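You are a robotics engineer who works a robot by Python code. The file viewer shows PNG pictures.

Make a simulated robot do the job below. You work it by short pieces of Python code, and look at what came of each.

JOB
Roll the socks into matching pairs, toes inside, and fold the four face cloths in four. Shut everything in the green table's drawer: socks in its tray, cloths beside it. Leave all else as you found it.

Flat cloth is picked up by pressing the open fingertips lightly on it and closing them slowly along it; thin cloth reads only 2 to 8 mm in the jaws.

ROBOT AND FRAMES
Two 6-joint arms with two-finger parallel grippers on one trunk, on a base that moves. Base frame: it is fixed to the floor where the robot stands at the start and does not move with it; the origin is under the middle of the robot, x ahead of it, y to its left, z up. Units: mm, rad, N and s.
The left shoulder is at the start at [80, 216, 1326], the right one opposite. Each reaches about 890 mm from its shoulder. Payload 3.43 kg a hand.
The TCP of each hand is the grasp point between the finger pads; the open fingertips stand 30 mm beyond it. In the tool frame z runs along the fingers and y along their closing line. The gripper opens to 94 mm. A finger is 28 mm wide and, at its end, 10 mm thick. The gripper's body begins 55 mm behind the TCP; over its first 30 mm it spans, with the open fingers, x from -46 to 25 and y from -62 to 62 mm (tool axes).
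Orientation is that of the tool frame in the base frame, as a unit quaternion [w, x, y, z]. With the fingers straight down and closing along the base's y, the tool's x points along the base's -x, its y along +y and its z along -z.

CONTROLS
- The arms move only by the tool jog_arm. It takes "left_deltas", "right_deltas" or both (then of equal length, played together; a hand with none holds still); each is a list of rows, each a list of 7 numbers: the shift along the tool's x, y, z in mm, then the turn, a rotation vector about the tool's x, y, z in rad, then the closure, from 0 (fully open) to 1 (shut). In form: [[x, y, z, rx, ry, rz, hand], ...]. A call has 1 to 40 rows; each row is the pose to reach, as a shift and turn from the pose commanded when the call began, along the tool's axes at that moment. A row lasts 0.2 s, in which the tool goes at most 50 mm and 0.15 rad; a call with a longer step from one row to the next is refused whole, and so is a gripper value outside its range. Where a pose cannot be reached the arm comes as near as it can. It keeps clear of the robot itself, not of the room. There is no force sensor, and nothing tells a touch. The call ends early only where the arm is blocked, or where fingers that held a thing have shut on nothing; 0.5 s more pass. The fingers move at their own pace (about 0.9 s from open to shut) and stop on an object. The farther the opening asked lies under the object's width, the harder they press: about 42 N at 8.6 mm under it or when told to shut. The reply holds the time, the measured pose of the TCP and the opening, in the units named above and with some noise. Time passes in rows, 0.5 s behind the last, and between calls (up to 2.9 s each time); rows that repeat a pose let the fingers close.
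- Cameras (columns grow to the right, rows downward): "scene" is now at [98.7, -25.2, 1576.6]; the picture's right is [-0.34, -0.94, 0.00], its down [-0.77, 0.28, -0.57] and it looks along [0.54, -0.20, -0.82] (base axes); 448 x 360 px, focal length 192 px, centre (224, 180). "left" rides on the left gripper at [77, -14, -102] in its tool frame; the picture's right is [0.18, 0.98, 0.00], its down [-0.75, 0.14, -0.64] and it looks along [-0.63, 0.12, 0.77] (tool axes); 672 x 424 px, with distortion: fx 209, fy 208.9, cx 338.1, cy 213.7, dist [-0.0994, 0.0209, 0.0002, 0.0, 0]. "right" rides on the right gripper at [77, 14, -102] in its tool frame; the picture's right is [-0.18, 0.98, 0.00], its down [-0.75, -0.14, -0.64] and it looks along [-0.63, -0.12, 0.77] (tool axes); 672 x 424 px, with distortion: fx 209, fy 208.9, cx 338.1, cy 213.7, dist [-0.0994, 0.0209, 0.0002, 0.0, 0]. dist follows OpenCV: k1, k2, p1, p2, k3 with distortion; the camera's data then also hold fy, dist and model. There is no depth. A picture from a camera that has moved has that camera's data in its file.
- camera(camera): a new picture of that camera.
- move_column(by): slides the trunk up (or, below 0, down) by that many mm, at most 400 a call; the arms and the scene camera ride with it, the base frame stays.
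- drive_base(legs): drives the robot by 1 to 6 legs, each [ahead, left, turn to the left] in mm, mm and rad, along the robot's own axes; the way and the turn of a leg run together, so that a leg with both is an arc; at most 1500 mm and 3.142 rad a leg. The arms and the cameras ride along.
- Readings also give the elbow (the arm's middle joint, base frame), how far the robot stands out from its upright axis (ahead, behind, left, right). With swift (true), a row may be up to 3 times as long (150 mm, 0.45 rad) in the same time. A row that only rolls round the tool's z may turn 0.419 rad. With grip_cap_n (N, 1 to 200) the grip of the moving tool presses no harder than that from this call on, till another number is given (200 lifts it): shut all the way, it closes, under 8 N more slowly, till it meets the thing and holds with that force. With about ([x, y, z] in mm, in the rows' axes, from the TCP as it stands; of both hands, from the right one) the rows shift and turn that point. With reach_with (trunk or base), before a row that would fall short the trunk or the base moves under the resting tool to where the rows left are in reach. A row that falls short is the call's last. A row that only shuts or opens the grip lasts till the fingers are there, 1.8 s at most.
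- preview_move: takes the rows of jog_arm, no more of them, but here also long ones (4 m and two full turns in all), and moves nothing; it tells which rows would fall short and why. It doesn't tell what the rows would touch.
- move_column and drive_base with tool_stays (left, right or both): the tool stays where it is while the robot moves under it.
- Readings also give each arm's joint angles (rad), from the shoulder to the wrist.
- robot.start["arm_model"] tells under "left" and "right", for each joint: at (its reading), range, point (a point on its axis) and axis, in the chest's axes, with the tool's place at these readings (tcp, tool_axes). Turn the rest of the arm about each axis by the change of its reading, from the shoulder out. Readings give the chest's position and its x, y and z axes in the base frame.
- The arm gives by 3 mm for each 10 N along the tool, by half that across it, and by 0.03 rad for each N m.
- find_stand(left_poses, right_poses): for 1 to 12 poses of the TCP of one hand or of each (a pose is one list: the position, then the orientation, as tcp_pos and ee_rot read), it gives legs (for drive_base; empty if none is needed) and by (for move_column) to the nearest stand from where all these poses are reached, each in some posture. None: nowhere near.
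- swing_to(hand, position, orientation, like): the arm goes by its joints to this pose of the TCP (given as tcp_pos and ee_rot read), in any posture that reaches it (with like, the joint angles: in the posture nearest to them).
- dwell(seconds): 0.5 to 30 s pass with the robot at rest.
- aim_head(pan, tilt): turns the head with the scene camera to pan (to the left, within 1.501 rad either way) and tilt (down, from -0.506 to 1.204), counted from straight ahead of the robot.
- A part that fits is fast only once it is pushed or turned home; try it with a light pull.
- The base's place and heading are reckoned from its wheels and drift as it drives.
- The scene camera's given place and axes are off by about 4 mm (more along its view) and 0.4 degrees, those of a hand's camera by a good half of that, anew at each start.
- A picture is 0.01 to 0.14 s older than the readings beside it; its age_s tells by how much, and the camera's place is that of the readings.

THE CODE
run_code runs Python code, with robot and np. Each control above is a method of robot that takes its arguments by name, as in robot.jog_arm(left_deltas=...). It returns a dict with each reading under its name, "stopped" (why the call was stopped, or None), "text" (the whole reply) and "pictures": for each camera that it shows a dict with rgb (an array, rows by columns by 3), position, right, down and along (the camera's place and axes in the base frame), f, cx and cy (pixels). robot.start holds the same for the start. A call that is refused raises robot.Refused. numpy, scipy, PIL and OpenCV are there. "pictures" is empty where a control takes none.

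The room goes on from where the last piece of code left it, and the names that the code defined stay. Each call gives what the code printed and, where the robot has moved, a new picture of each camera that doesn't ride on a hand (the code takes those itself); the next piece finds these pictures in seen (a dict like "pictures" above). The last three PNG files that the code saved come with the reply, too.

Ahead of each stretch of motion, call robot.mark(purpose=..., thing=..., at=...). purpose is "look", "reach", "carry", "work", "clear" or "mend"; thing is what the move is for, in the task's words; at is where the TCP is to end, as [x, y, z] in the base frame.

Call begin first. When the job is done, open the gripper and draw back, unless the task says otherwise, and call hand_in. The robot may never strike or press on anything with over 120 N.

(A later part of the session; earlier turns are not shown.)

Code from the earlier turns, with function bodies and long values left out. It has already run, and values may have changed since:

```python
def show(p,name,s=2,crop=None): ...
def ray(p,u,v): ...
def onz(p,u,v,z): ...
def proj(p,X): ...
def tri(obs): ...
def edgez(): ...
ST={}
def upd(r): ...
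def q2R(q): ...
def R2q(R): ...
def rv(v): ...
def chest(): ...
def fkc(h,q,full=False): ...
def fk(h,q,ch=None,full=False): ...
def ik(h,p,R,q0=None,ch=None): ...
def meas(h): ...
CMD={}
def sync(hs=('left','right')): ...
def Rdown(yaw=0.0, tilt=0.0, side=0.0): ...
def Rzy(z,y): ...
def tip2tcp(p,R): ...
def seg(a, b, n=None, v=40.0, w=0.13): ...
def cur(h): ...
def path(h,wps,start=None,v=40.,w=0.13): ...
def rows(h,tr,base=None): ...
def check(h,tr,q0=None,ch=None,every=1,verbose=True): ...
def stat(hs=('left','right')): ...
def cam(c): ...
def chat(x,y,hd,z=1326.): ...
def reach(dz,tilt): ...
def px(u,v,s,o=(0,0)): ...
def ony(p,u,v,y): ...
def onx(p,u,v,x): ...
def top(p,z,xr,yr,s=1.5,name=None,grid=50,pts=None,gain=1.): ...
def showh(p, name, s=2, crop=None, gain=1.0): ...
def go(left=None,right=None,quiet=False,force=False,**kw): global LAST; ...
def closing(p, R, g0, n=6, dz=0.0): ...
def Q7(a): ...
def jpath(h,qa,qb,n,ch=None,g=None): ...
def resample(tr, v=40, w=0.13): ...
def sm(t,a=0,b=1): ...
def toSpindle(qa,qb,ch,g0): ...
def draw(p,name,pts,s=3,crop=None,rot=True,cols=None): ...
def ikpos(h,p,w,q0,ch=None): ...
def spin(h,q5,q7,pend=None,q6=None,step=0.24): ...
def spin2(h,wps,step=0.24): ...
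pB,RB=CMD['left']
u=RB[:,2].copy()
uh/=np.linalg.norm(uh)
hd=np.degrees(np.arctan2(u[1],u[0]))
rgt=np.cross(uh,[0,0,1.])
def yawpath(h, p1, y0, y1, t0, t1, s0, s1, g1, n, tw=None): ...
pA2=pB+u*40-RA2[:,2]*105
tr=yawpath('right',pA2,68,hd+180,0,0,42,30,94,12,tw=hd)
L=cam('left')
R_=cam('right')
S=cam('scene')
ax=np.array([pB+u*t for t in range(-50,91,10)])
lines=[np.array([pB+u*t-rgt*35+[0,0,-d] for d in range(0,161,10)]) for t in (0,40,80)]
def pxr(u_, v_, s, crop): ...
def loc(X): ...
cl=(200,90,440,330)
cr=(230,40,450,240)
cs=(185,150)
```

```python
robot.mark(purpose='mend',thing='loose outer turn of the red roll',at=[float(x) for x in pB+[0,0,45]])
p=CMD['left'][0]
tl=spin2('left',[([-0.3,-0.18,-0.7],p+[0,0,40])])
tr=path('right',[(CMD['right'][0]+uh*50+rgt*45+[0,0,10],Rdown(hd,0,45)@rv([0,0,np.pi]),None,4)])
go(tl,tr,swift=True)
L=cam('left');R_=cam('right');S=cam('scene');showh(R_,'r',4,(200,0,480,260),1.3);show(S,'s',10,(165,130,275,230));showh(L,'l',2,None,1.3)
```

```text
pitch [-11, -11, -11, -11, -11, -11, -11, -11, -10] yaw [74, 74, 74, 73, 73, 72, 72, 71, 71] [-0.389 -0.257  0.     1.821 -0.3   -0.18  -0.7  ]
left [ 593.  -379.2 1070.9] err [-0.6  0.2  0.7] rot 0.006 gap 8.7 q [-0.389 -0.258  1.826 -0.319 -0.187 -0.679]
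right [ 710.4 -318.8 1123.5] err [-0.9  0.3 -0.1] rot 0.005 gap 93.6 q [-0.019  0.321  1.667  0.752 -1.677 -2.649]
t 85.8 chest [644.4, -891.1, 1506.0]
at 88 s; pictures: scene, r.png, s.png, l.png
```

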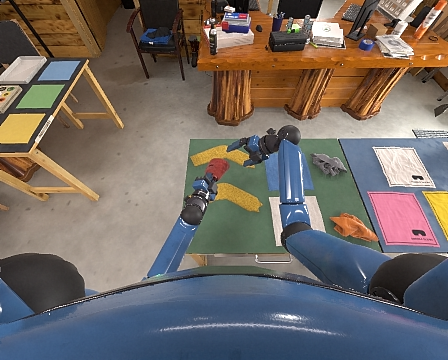

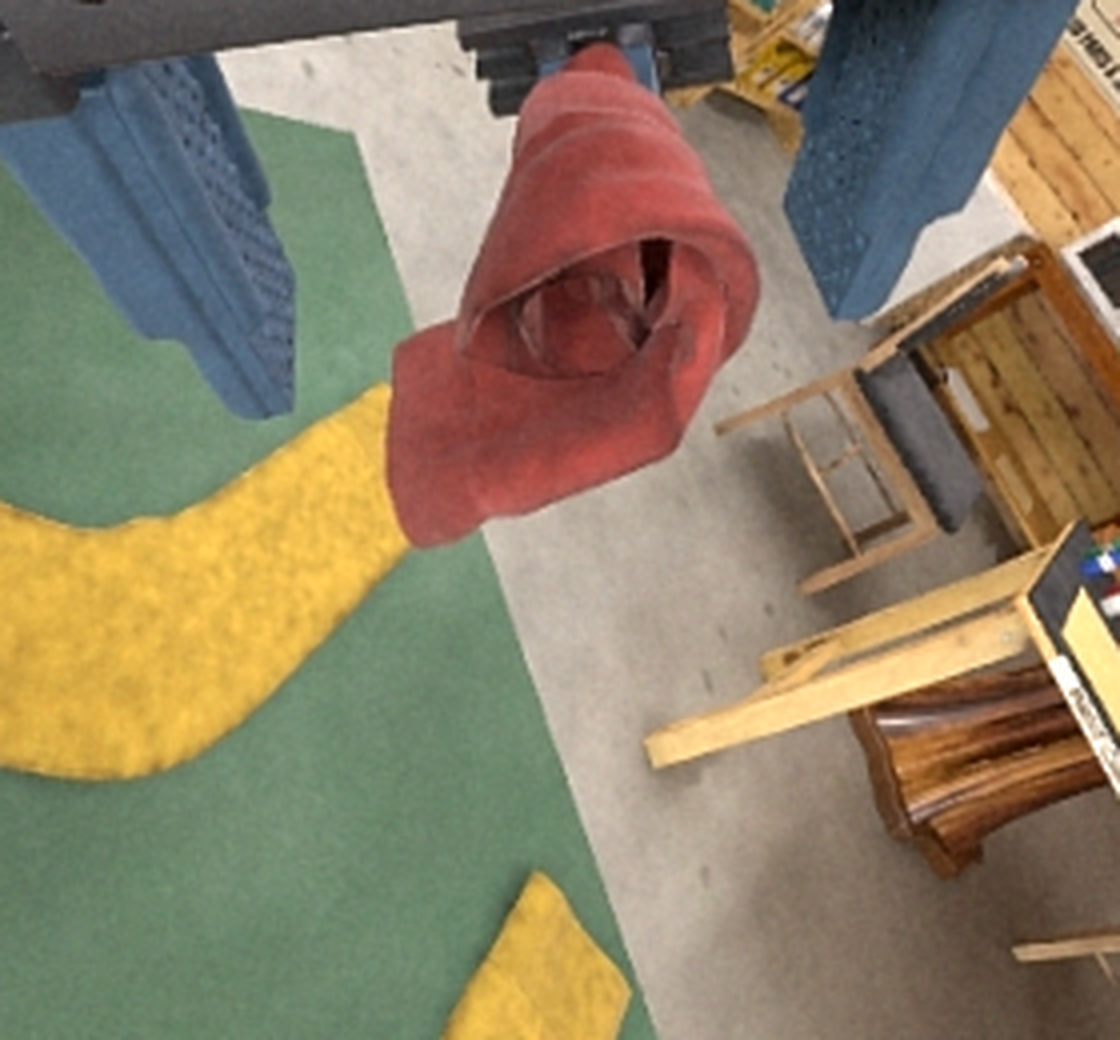

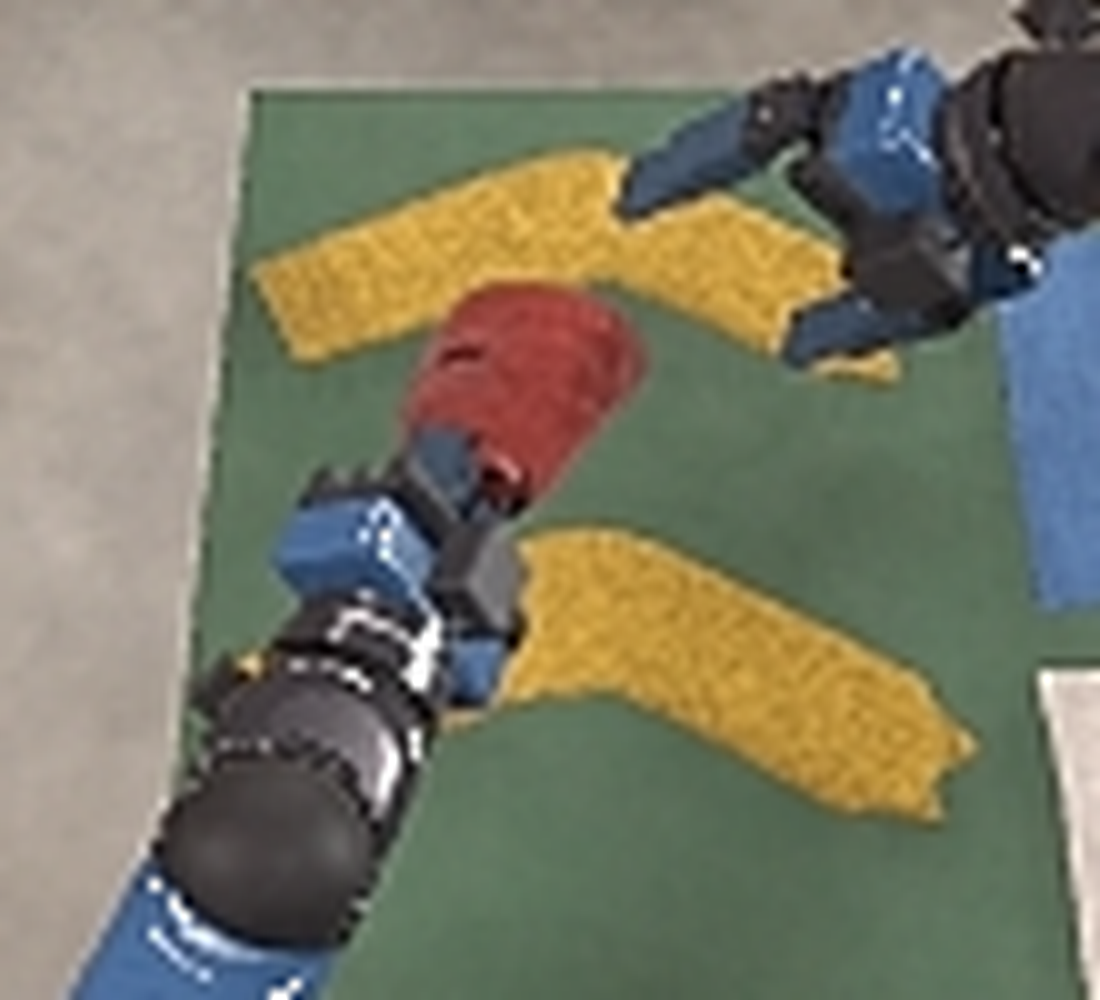

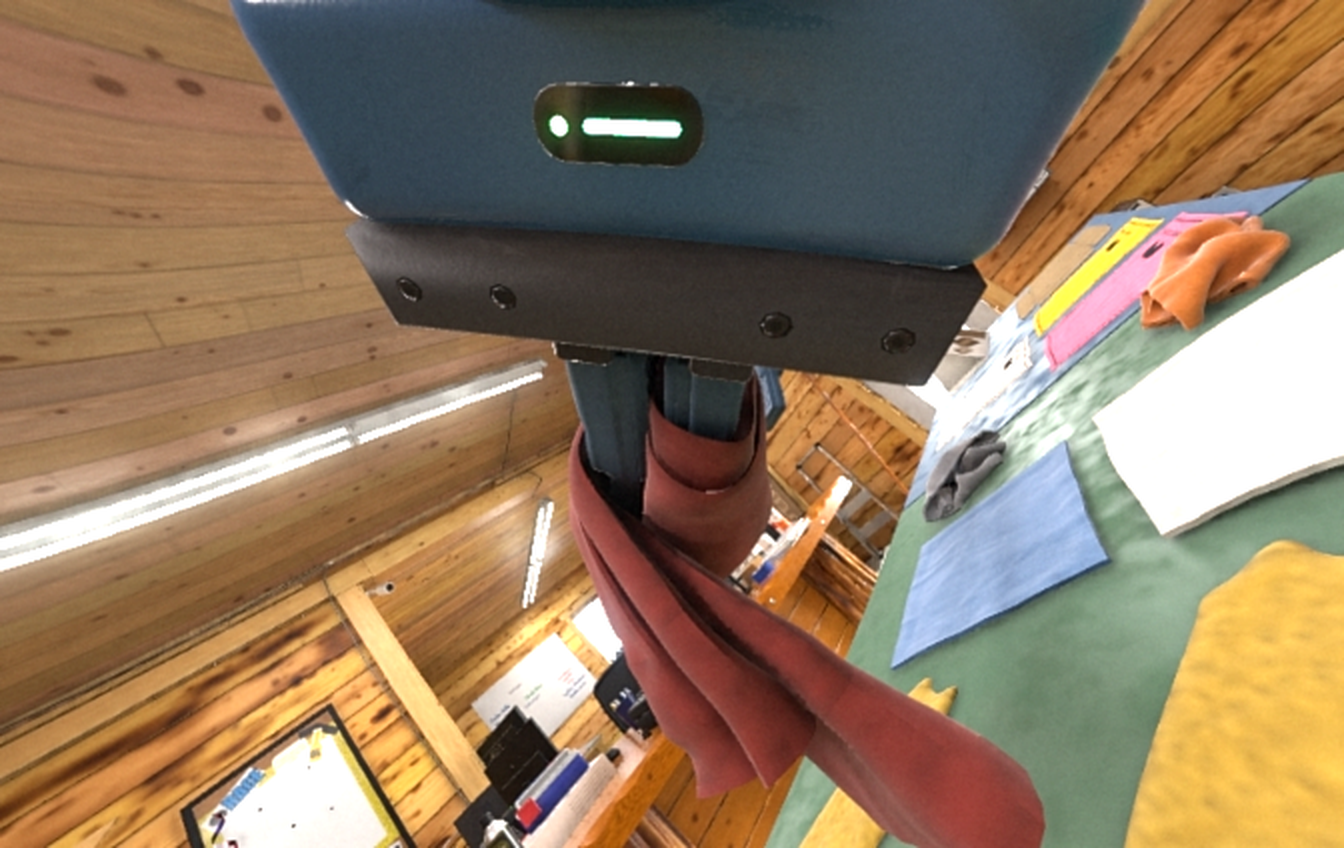

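```python
robot.mark(purpose='mend',thing='red pair: take the toes flush in the fingers',at=[593,-379,1092])
tl=spin2('left',[([2.72,-0.18,2.87],[593.6,-379.4,1092])],step=0.3)
pB,RB=tl[-1][:2];u=RB[:,2].copy();uh=np.array([u[0],u[1],0]);uh/=np.linalg.norm(uh);hd=np.degrees(np.arctan2(u[1],u[0]));rgt=np.cross(uh,[0,0,1.])
RA3=Rzy(RB[:,0],-RB[:,1]);print(RA3[:,0],u,CMD['right'][1])
tr=path('right',[(pB+u*55-RB[:,0]*125,RA3,60,len(tl))])
go(tl,tr,swift=True)
L=cam('left');R_=cam('right');S=cam('scene')
g=[np.array([pB+u*t-RB[:,0]*d for t in range(-50,91,10)]) for d in (14,44)]+[pB+u*30-RB[:,0]*14]
draw(R_,'r',g,4,(200,0,480,260));draw(S,'s',g,14,(180,145,255,215),False);showh(L,'l',2,None,1.3)
```

```text
pitch [-11, -11, -10, -10, -10, -9, -9, -8, -7, -6, -5, -4, -3, -2, -1, -1, 0, 1, 2, 3, 3, 4] yaw [70, 69, 69, 68, 67, 66, 65, 65, 64, 64, 64, 63, 63, 63, 63, 64, 64, 64, 65, 65, 66, 67] [-0.333 -0.251  0.     1.725  2.72  -0.18   2.87 ]
[0.394 0.917 0.067] [0.394 0.917 0.067] [[ 0.265  0.682 -0.682]
 [ 0.964 -0.187  0.187]
 [ 0.    -0.707 -0.707]]
left [ 592.4 -378.8 1092.5] err [-1.2  0.6  0.5] rot 0.006 gap 8.7 q [-0.33  -0.251  1.726  2.724 -0.183  2.868]
right [ 684.8 -366.  1191.8] err [-1.2  0.4  0.1] rot 0.003 gap 59.7 q [-0.154  0.253  2.049  0.555 -1.801 -2.334]
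t 92.6 chest [644.7, -890.9, 1506.0]
at 95 s; pictures: scene, r.png, s.png, l.png
```

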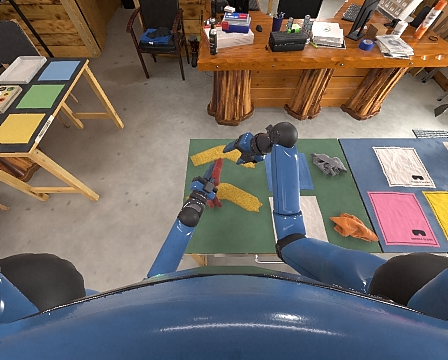

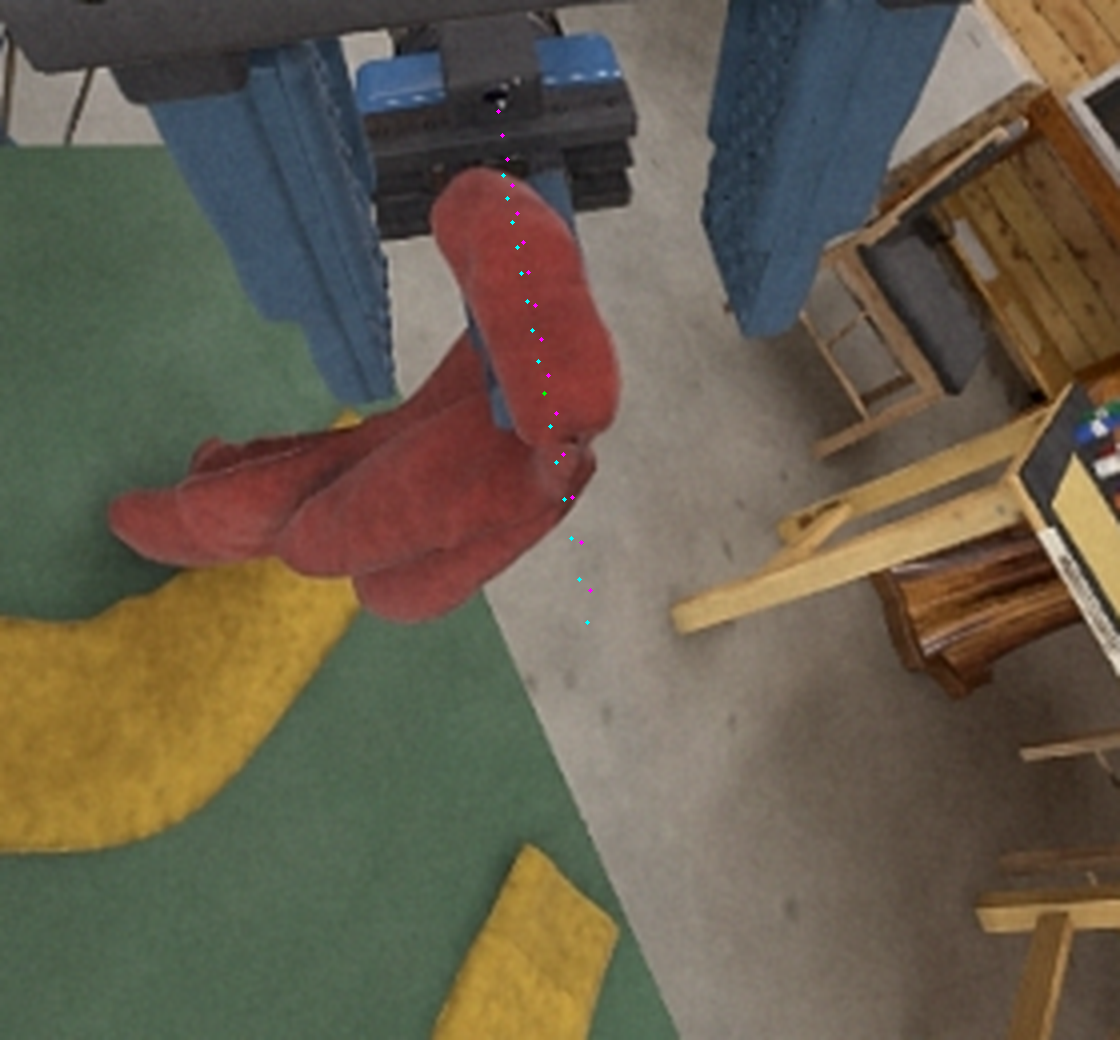

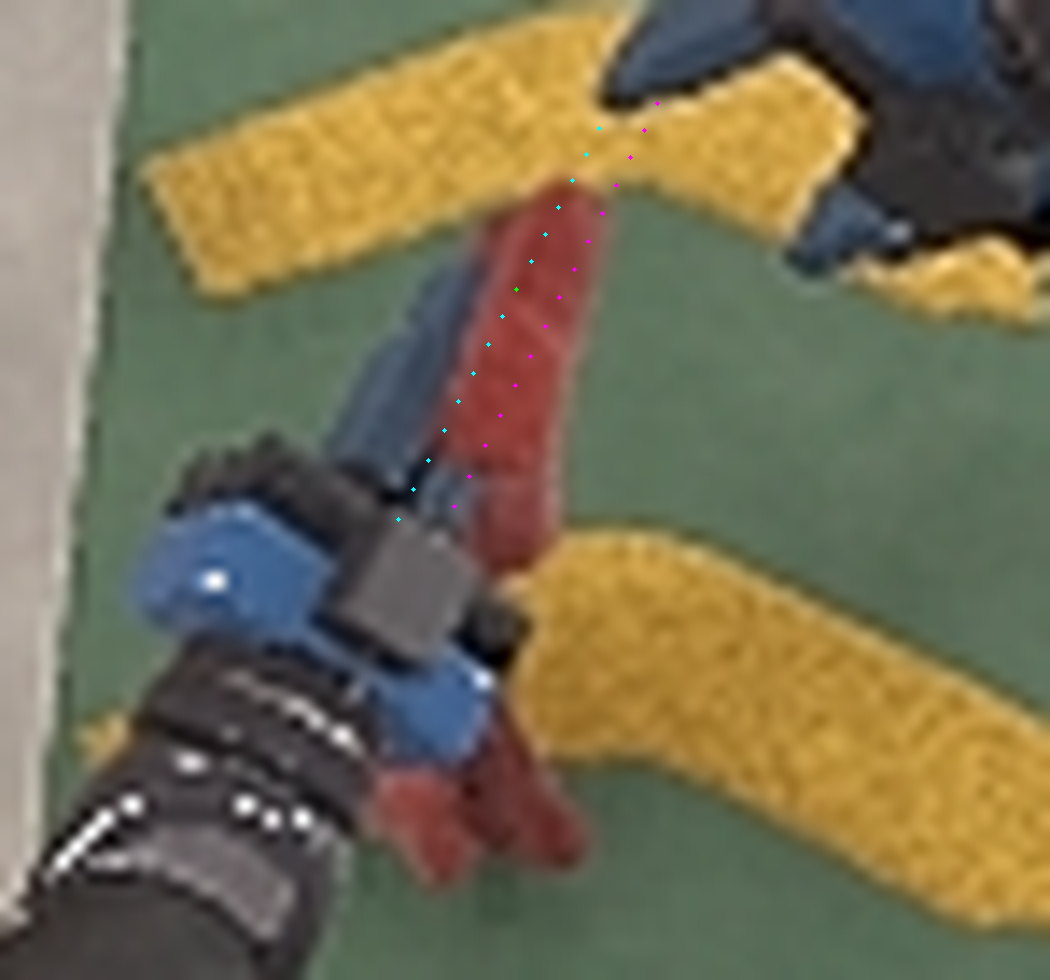

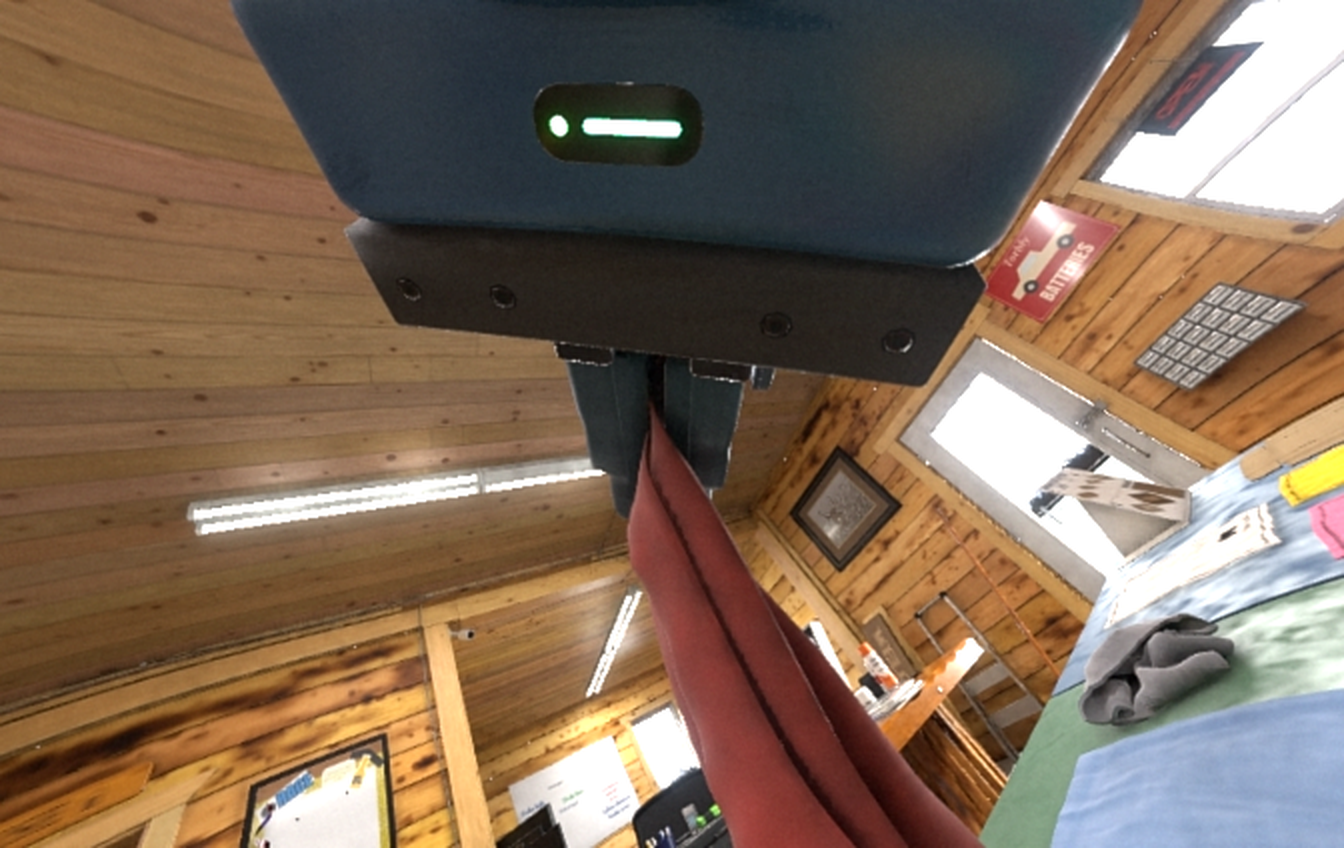

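```python
def locB(X): d=np.array(X)-pB;return np.array([d@u,-d@RB[:,0],d@RB[:,1]]).round()
for a,b in [((575,435),(575,190)),((480,175),(480,465))]:
    X,e=tri([(R_,*pxr(*a,4,(200,0,480,260))),(S,*px(*b,14,(180,145)))]);print(locB(X),e)
pG=pB+u*47-RB[:,0]*(8+30)
robot.mark(purpose='mend',thing='hold the red toes while the left hand shifts',at=[float(x) for x in pG])
tr=path('right',[(pG-RB[:,0]*50,RA3,50,1),(pG,RA3,42,3),(pG,RA3,0,1)])
go(right=tr)
R_=cam('right');L=cam('left');showh(R_,'r',4,(200,0,480,260),1.3);showh(L,'l',4,(200,0,480,240),1.5);stat()
```

```text
[54. 36.  6.] [1.8, 1.8]
[-32.  35.  -7.] [1.6, 1.6]
right [ 632.4 -347.5 1124.2] err [-1.2  0.2 -0.2] rot 0.005 gap 7.2 q [-0.269  0.237  1.833  0.487 -1.557 -2.368]
t 97.1 chest [644.5, -890.7, 1506.0]
left [ 592.2 -378.5 1092.5] err [-1.4  0.9  0.5] rot 0.005 gap 8.7 q [-0.33  -0.251  1.726  2.723 -0.183  2.866]
right [ 632.4 -347.5 1124.2] err [-1.2  0.2 -0.2] rot 0.005 gap 7.2 q [-0.269  0.237  1.833  0.487 -1.557 -2.368]
t 97.1 chest [644.5, -890.7, 1506.0]
at 97 s; pictures: scene, r.png, l.png
```

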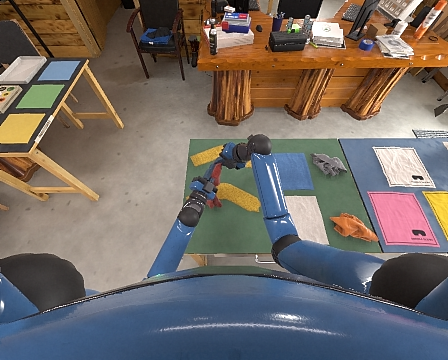

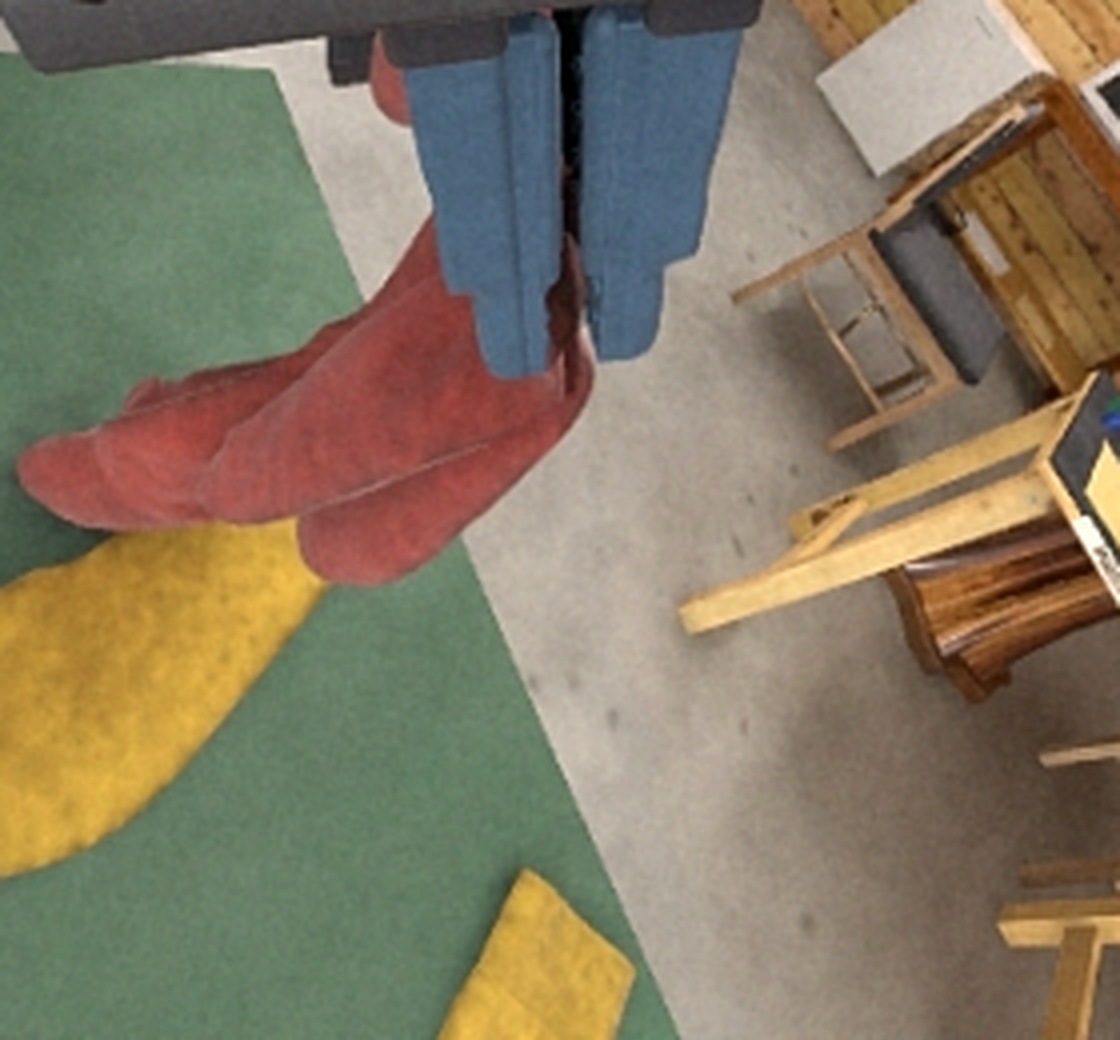

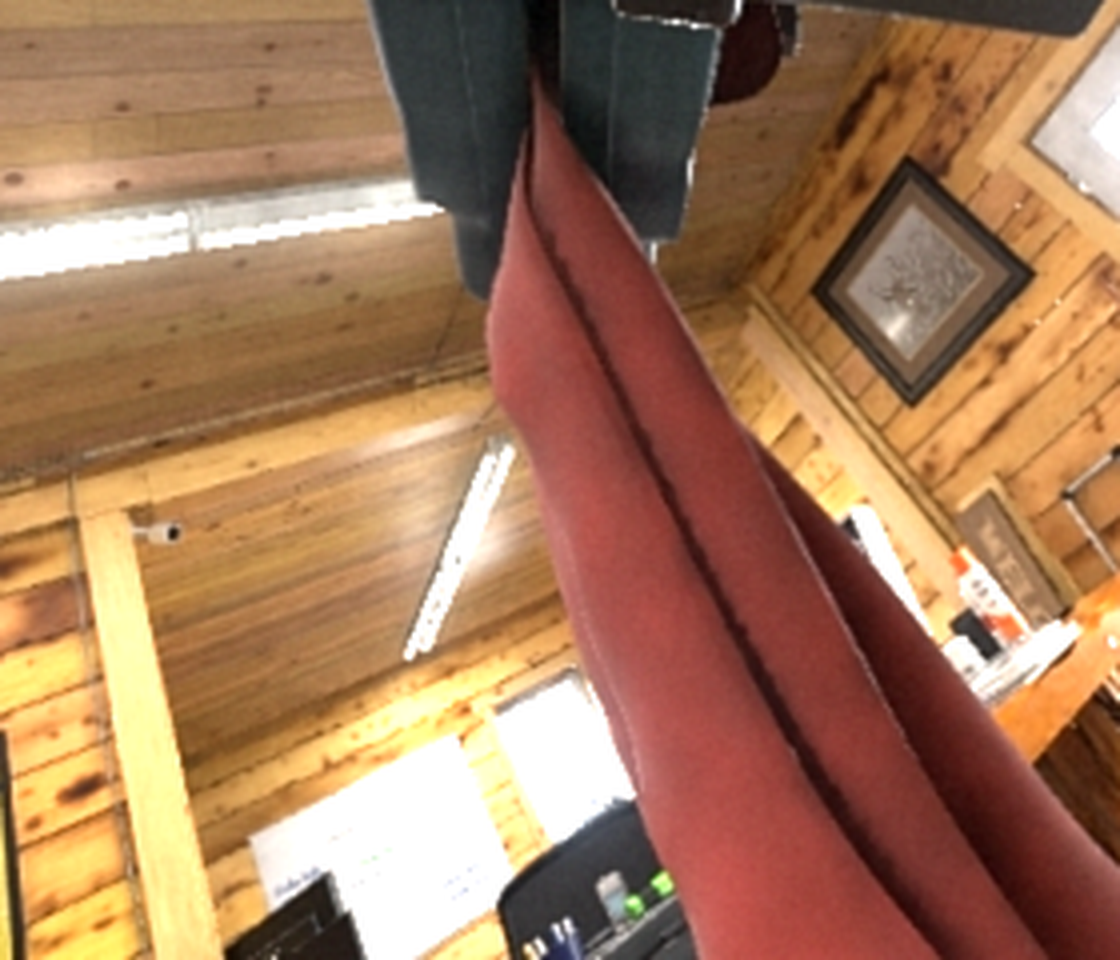

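```python
stat()
q0=np.array(ST['left_joint angles']);tl=[]
xB=RB[:,0].copy()
for p,g in [(pB-u*2,25),(pB-u*4-xB*3-RB[:,1]*2,46),(pB-u*4-xB*12-RB[:,1]*3,46),(pB-u*4-xB*21-RB[:,1]*2,44),(pB-u*3-xB*22,0)]:
    q0=ikpos('left',p,[2.72,-.18,2.87],q0);tl.append((*fk('left',q0),g))
robot.mark(purpose='mend',thing='red toes, flush in the left fingers',at=[float(x) for x in tl[-1][0]])
go(left=tl)
R_=cam('right');L=cam('left');S=cam('scene');showh(R_,'r',4,(200,0,480,260),1.3);showh(L,'l',4,(200,0,480,240),1.5);show(S,'s',14,(180,145,255,215));stat()
```

```text
left [ 592.2 -378.5 1092.5] err [-1.4  0.9  0.5] rot 0.005 gap 8.7 q [-0.33  -0.251  1.726  2.723 -0.183  2.866]
right [ 632.4 -347.5 1124.2] err [-1.2  0.2 -0.2] rot 0.005 gap 7.2 q [-0.269  0.237  1.833  0.487 -1.557 -2.368]
t 97.1 chest [644.5, -890.7, 1506.0]
left [ 604.2 -388.7 1109.6] err [-0.7  0.   0.9] rot 0.005 gap 9.6 q [-0.361 -0.271  1.78   2.707 -0.173  2.887]
t 98.7 chest [644.6, -890.9, 1506.0]
left [ 604.2 -388.7 1109.6] err [-0.7  0.   0.9] rot 0.005 gap 9.6 q [-0.361 -0.271  1.78   2.707 -0.173  2.887]
right [ 632.6 -347.4 1124.4] err [-1.   0.3  0. ] rot 0.005 gap 7.2 q [-0.269  0.237  1.833  0.487 -1.557 -2.367]
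t 98.7 chest [644.6, -890.9, 1506.0]
at 100 s; pictures: scene, r.png, l.png, s.png
```

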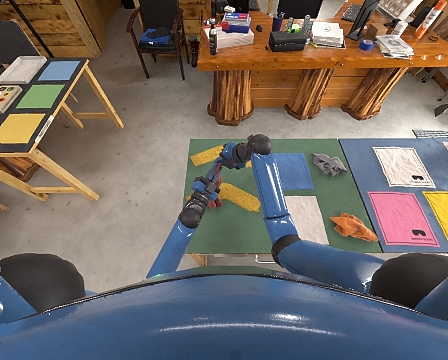

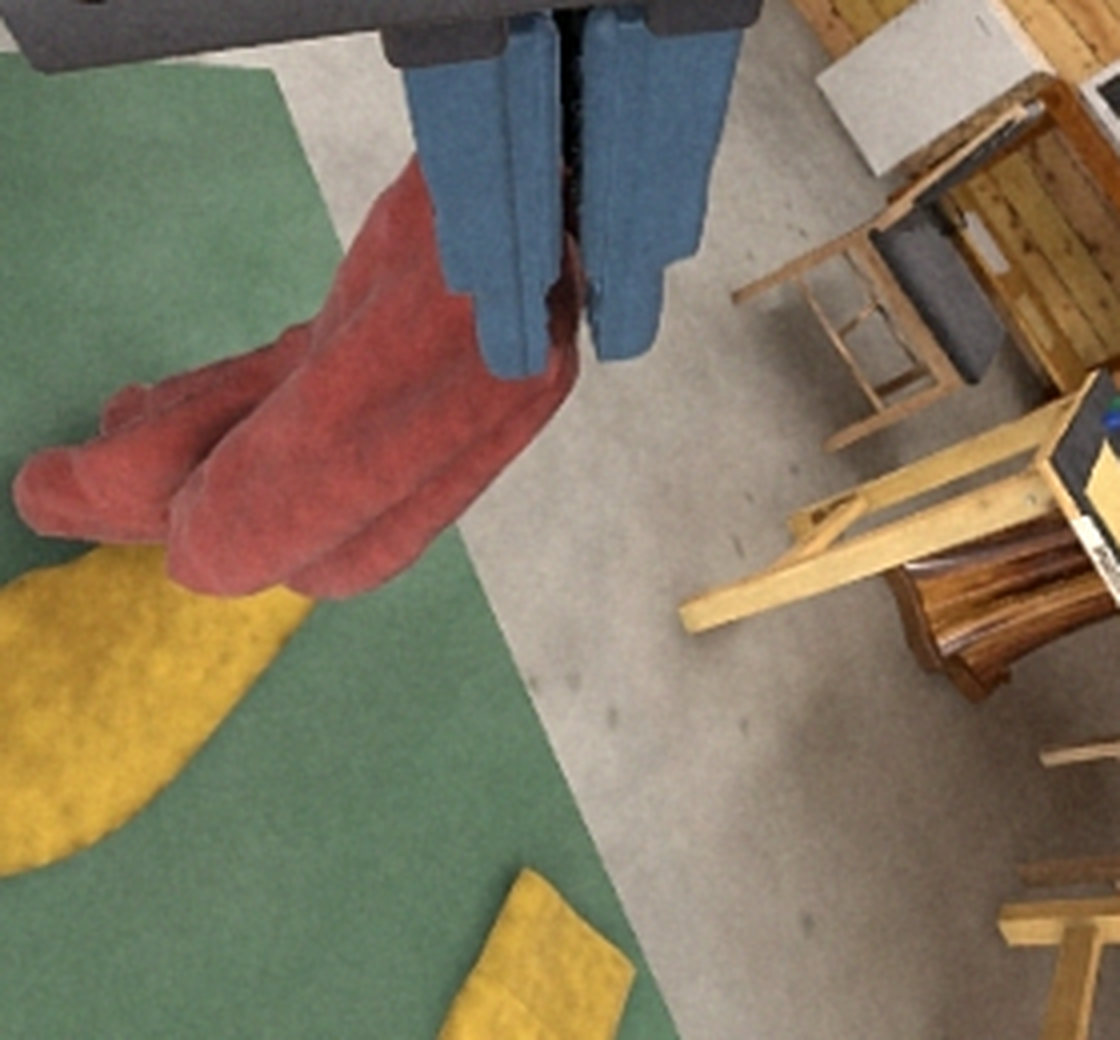

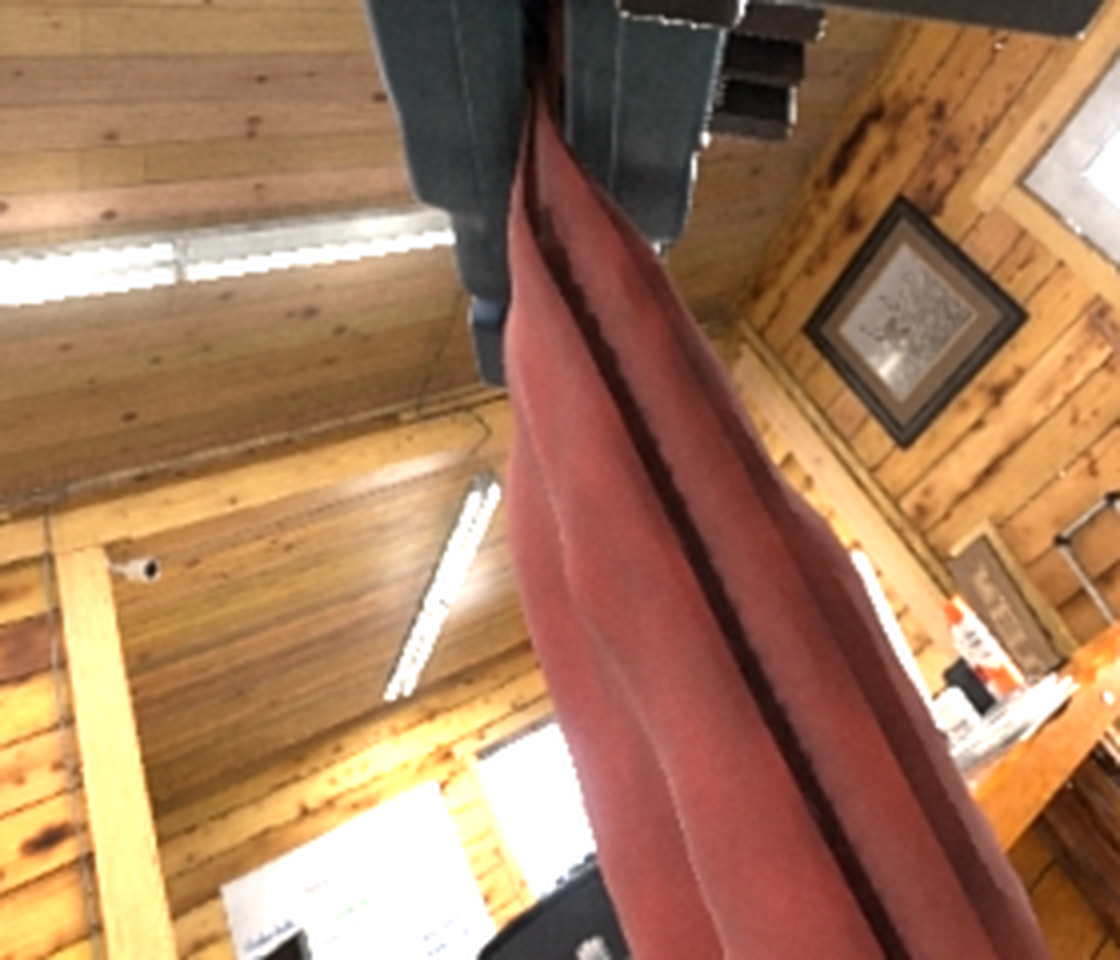

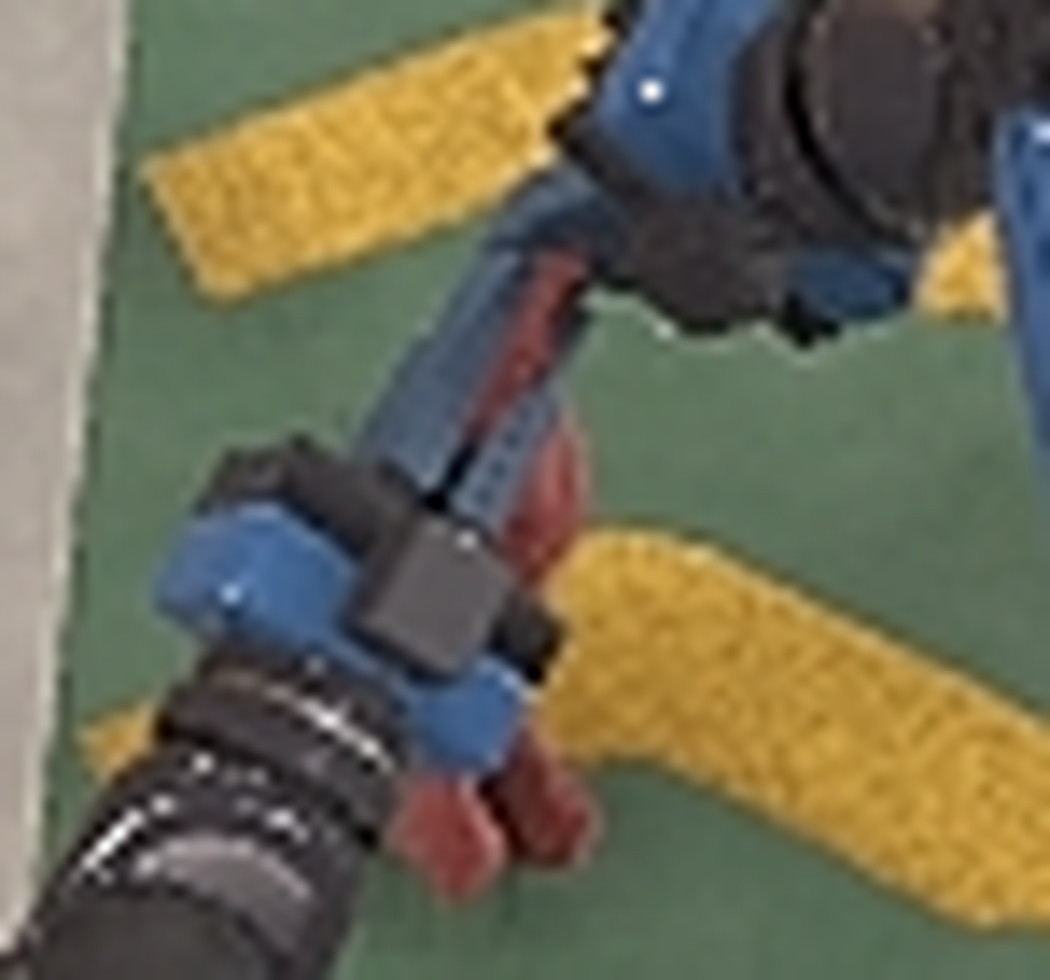

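```python
pB,RB=CMD['left'];u=RB[:,2].copy();uh=np.array([u[0],u[1],0]);uh/=np.linalg.norm(uh);hd=np.degrees(np.arctan2(u[1],u[0]));rgt=np.cross(uh,[0,0,1.])
pV=pB+uh*92+rgt*100+[0,0,60];RV=Rdown(hd+5,0,45)@rv([0,0,np.pi])
robot.mark(purpose='clear',thing='toes of the red pair',at=[float(x) for x in pV])
p,R=CMD['right']
tr=path('right',[(p-R[:,2]*2+u*2,None,28,1),(p-R[:,2]*25+u*8,None,40,2),(p-R[:,2]*60+u*25,None,70,1),(pV,RV,94,2)])
go(right=tr)
robot.mark(purpose='work',thing='roll the red pair from the toes',at=[float(x) for x in pB+[0,0,-30]])
tl=spin2('left',[([0.9,-0.18,0.9],pB+[0,0,-10]),([0.0,-0.18,-0.2],pB+[0,0,-25])])
go(left=tl,swift=True)
L=cam('left');R_=cam('right');S=cam('scene');showh(R_,'r',4,(200,0,480,260),1.3);show(S,'s',10,(165,130,275,230));showh(L,'l',2,None,1.3)
```

```text
right [ 733.3 -347.5 1169.5] err [-1.   0.   0.8] rot 0.002 gap 93.9 q [ 0.024  0.265  1.906  0.754 -1.785 -2.501]
t 101.5 chest [644.0, -890.8, 1506.0]
pitch [5, 5, 4, 3, 3, 2, 1, 1, 0, -1, -2, -2, -3, -4, -4, -5, -6, -6, -7, -7, -8, -8, -9, -9, -9] yaw [64, 64, 63, 63, 63, 62, 62, 62, 62, 62, 62, 62, 62, 62, 62, 63, 63, 64, 64, 65, 65, 66, 66, 67, 67] [-0.397 -0.275  0.     1.865  0.    -0.18  -0.2  ]
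left [ 604.3 -388.2 1084.5] err [-0.6  0.5  0.8] rot 0.007 gap 8.4 q [-0.398 -0.276  1.869 -0.042 -0.183 -0.159]
t 107.3 chest [644.7, -890.8, 1506.0]
at 109 s; pictures: scene, r.png, s.png, l.png
```

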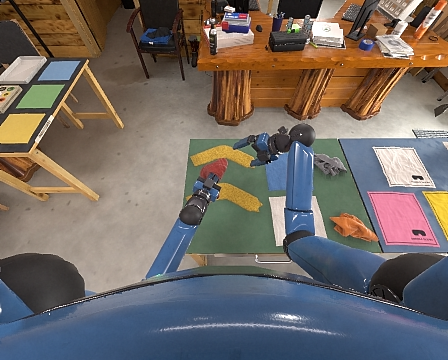

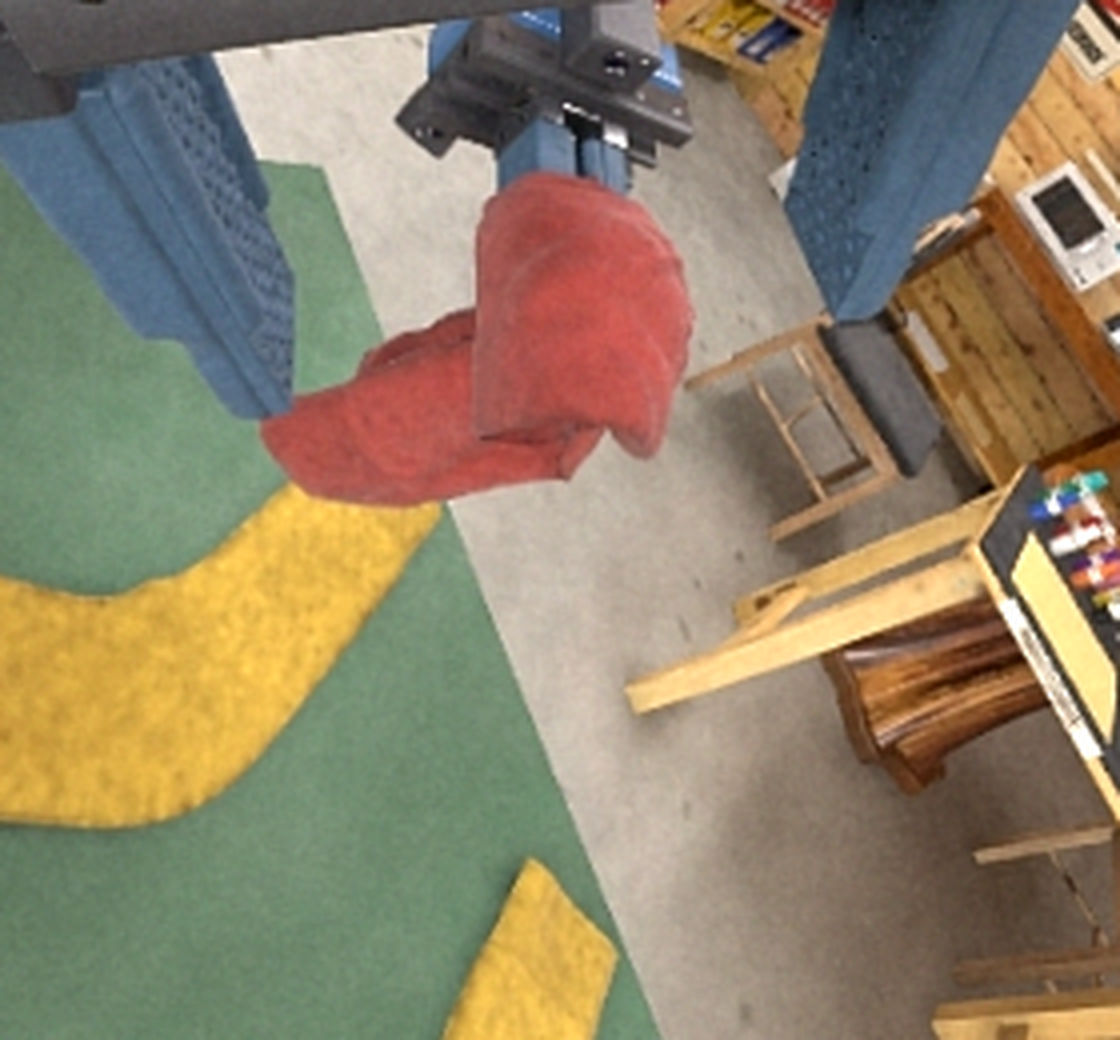

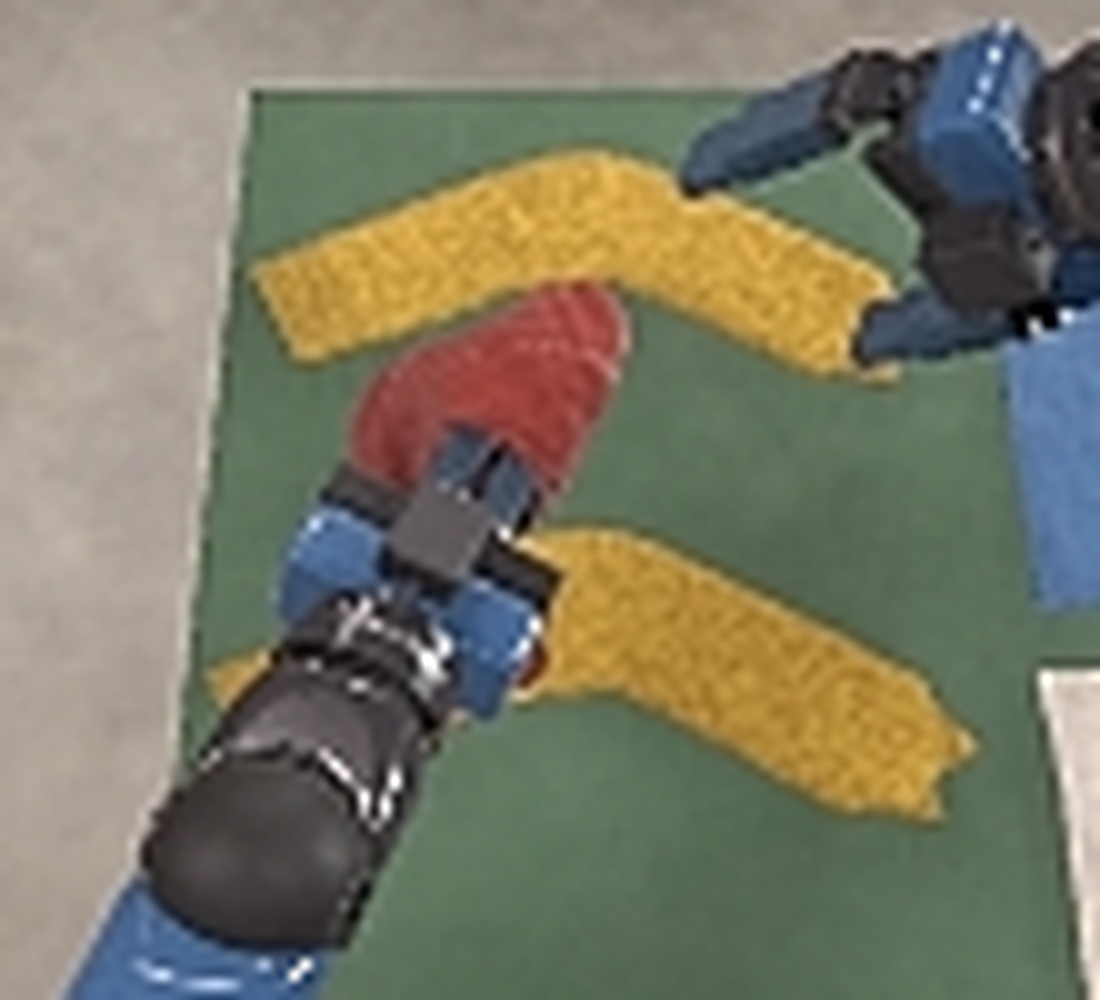

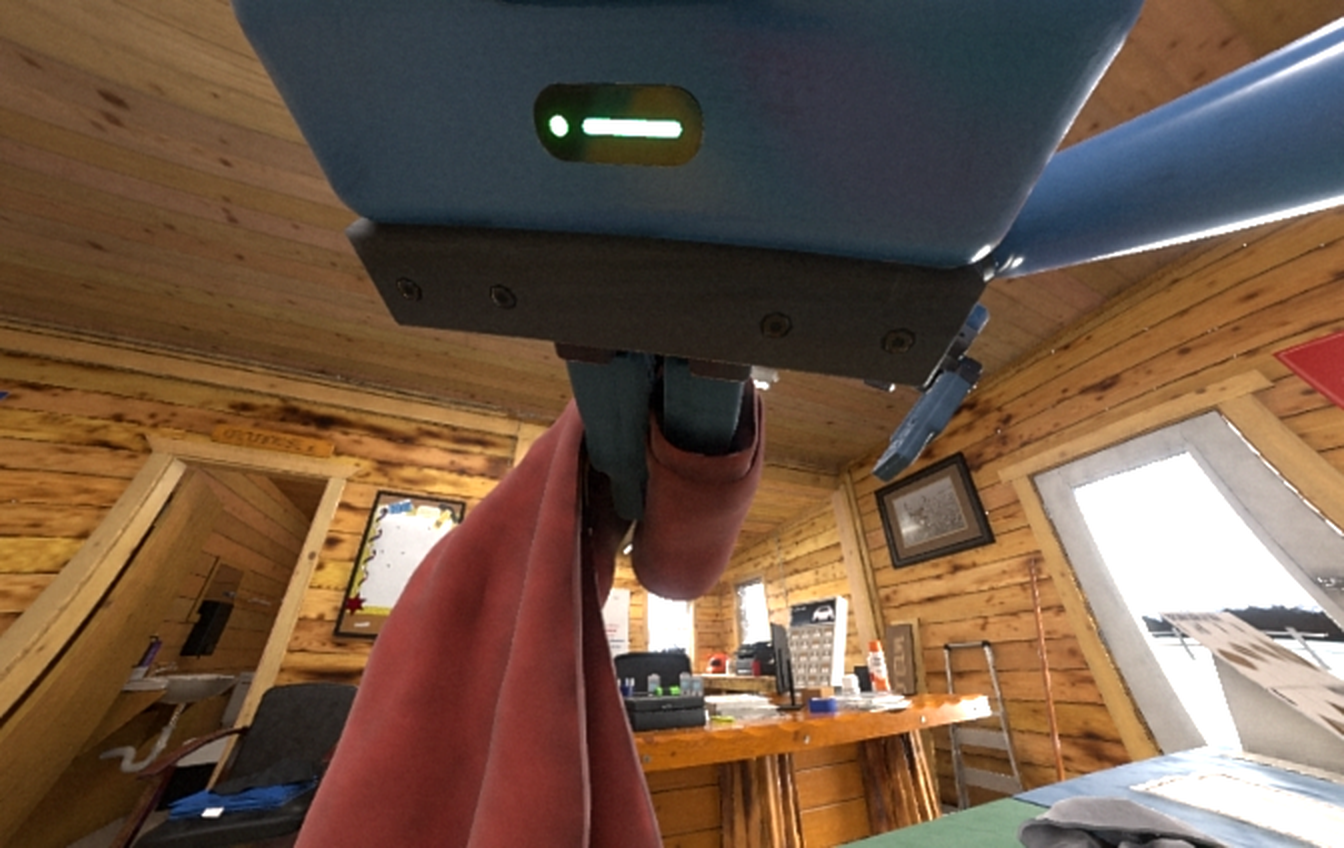

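```python
p=CMD['left'][0]
tl=spin2('left',[([0.0,-0.38,-0.3],p+[0,0,-15]),([0.0,-0.36,-1.4],p+[0,0,-15])])
go(left=tl,swift=True)
L=cam('left');R_=cam('right');S=cam('scene');showh(R_,'r',4,(200,0,480,260),1.3);show(S,'s',10,(165,130,275,230));showh(L,'l',2,None,1.3)
```

```text
pitch [-12, -15, -18, -18, -18, -17, -17, -17] yaw [68, 68, 67, 67, 67, 67, 67, 67] [-0.396 -0.26   0.     1.893  0.    -0.36  -1.4  ]
left [ 604.1 -388.2 1069.9] err [-0.8  0.5  1.2] rot 0.004 gap 8.4 q [-0.394 -0.26   1.897 -0.003 -0.367 -1.395]
t 114.7 chest [644.6, -890.9, 1506.0]
at 117 s; pictures: scene, r.png, s.png, l.png
```

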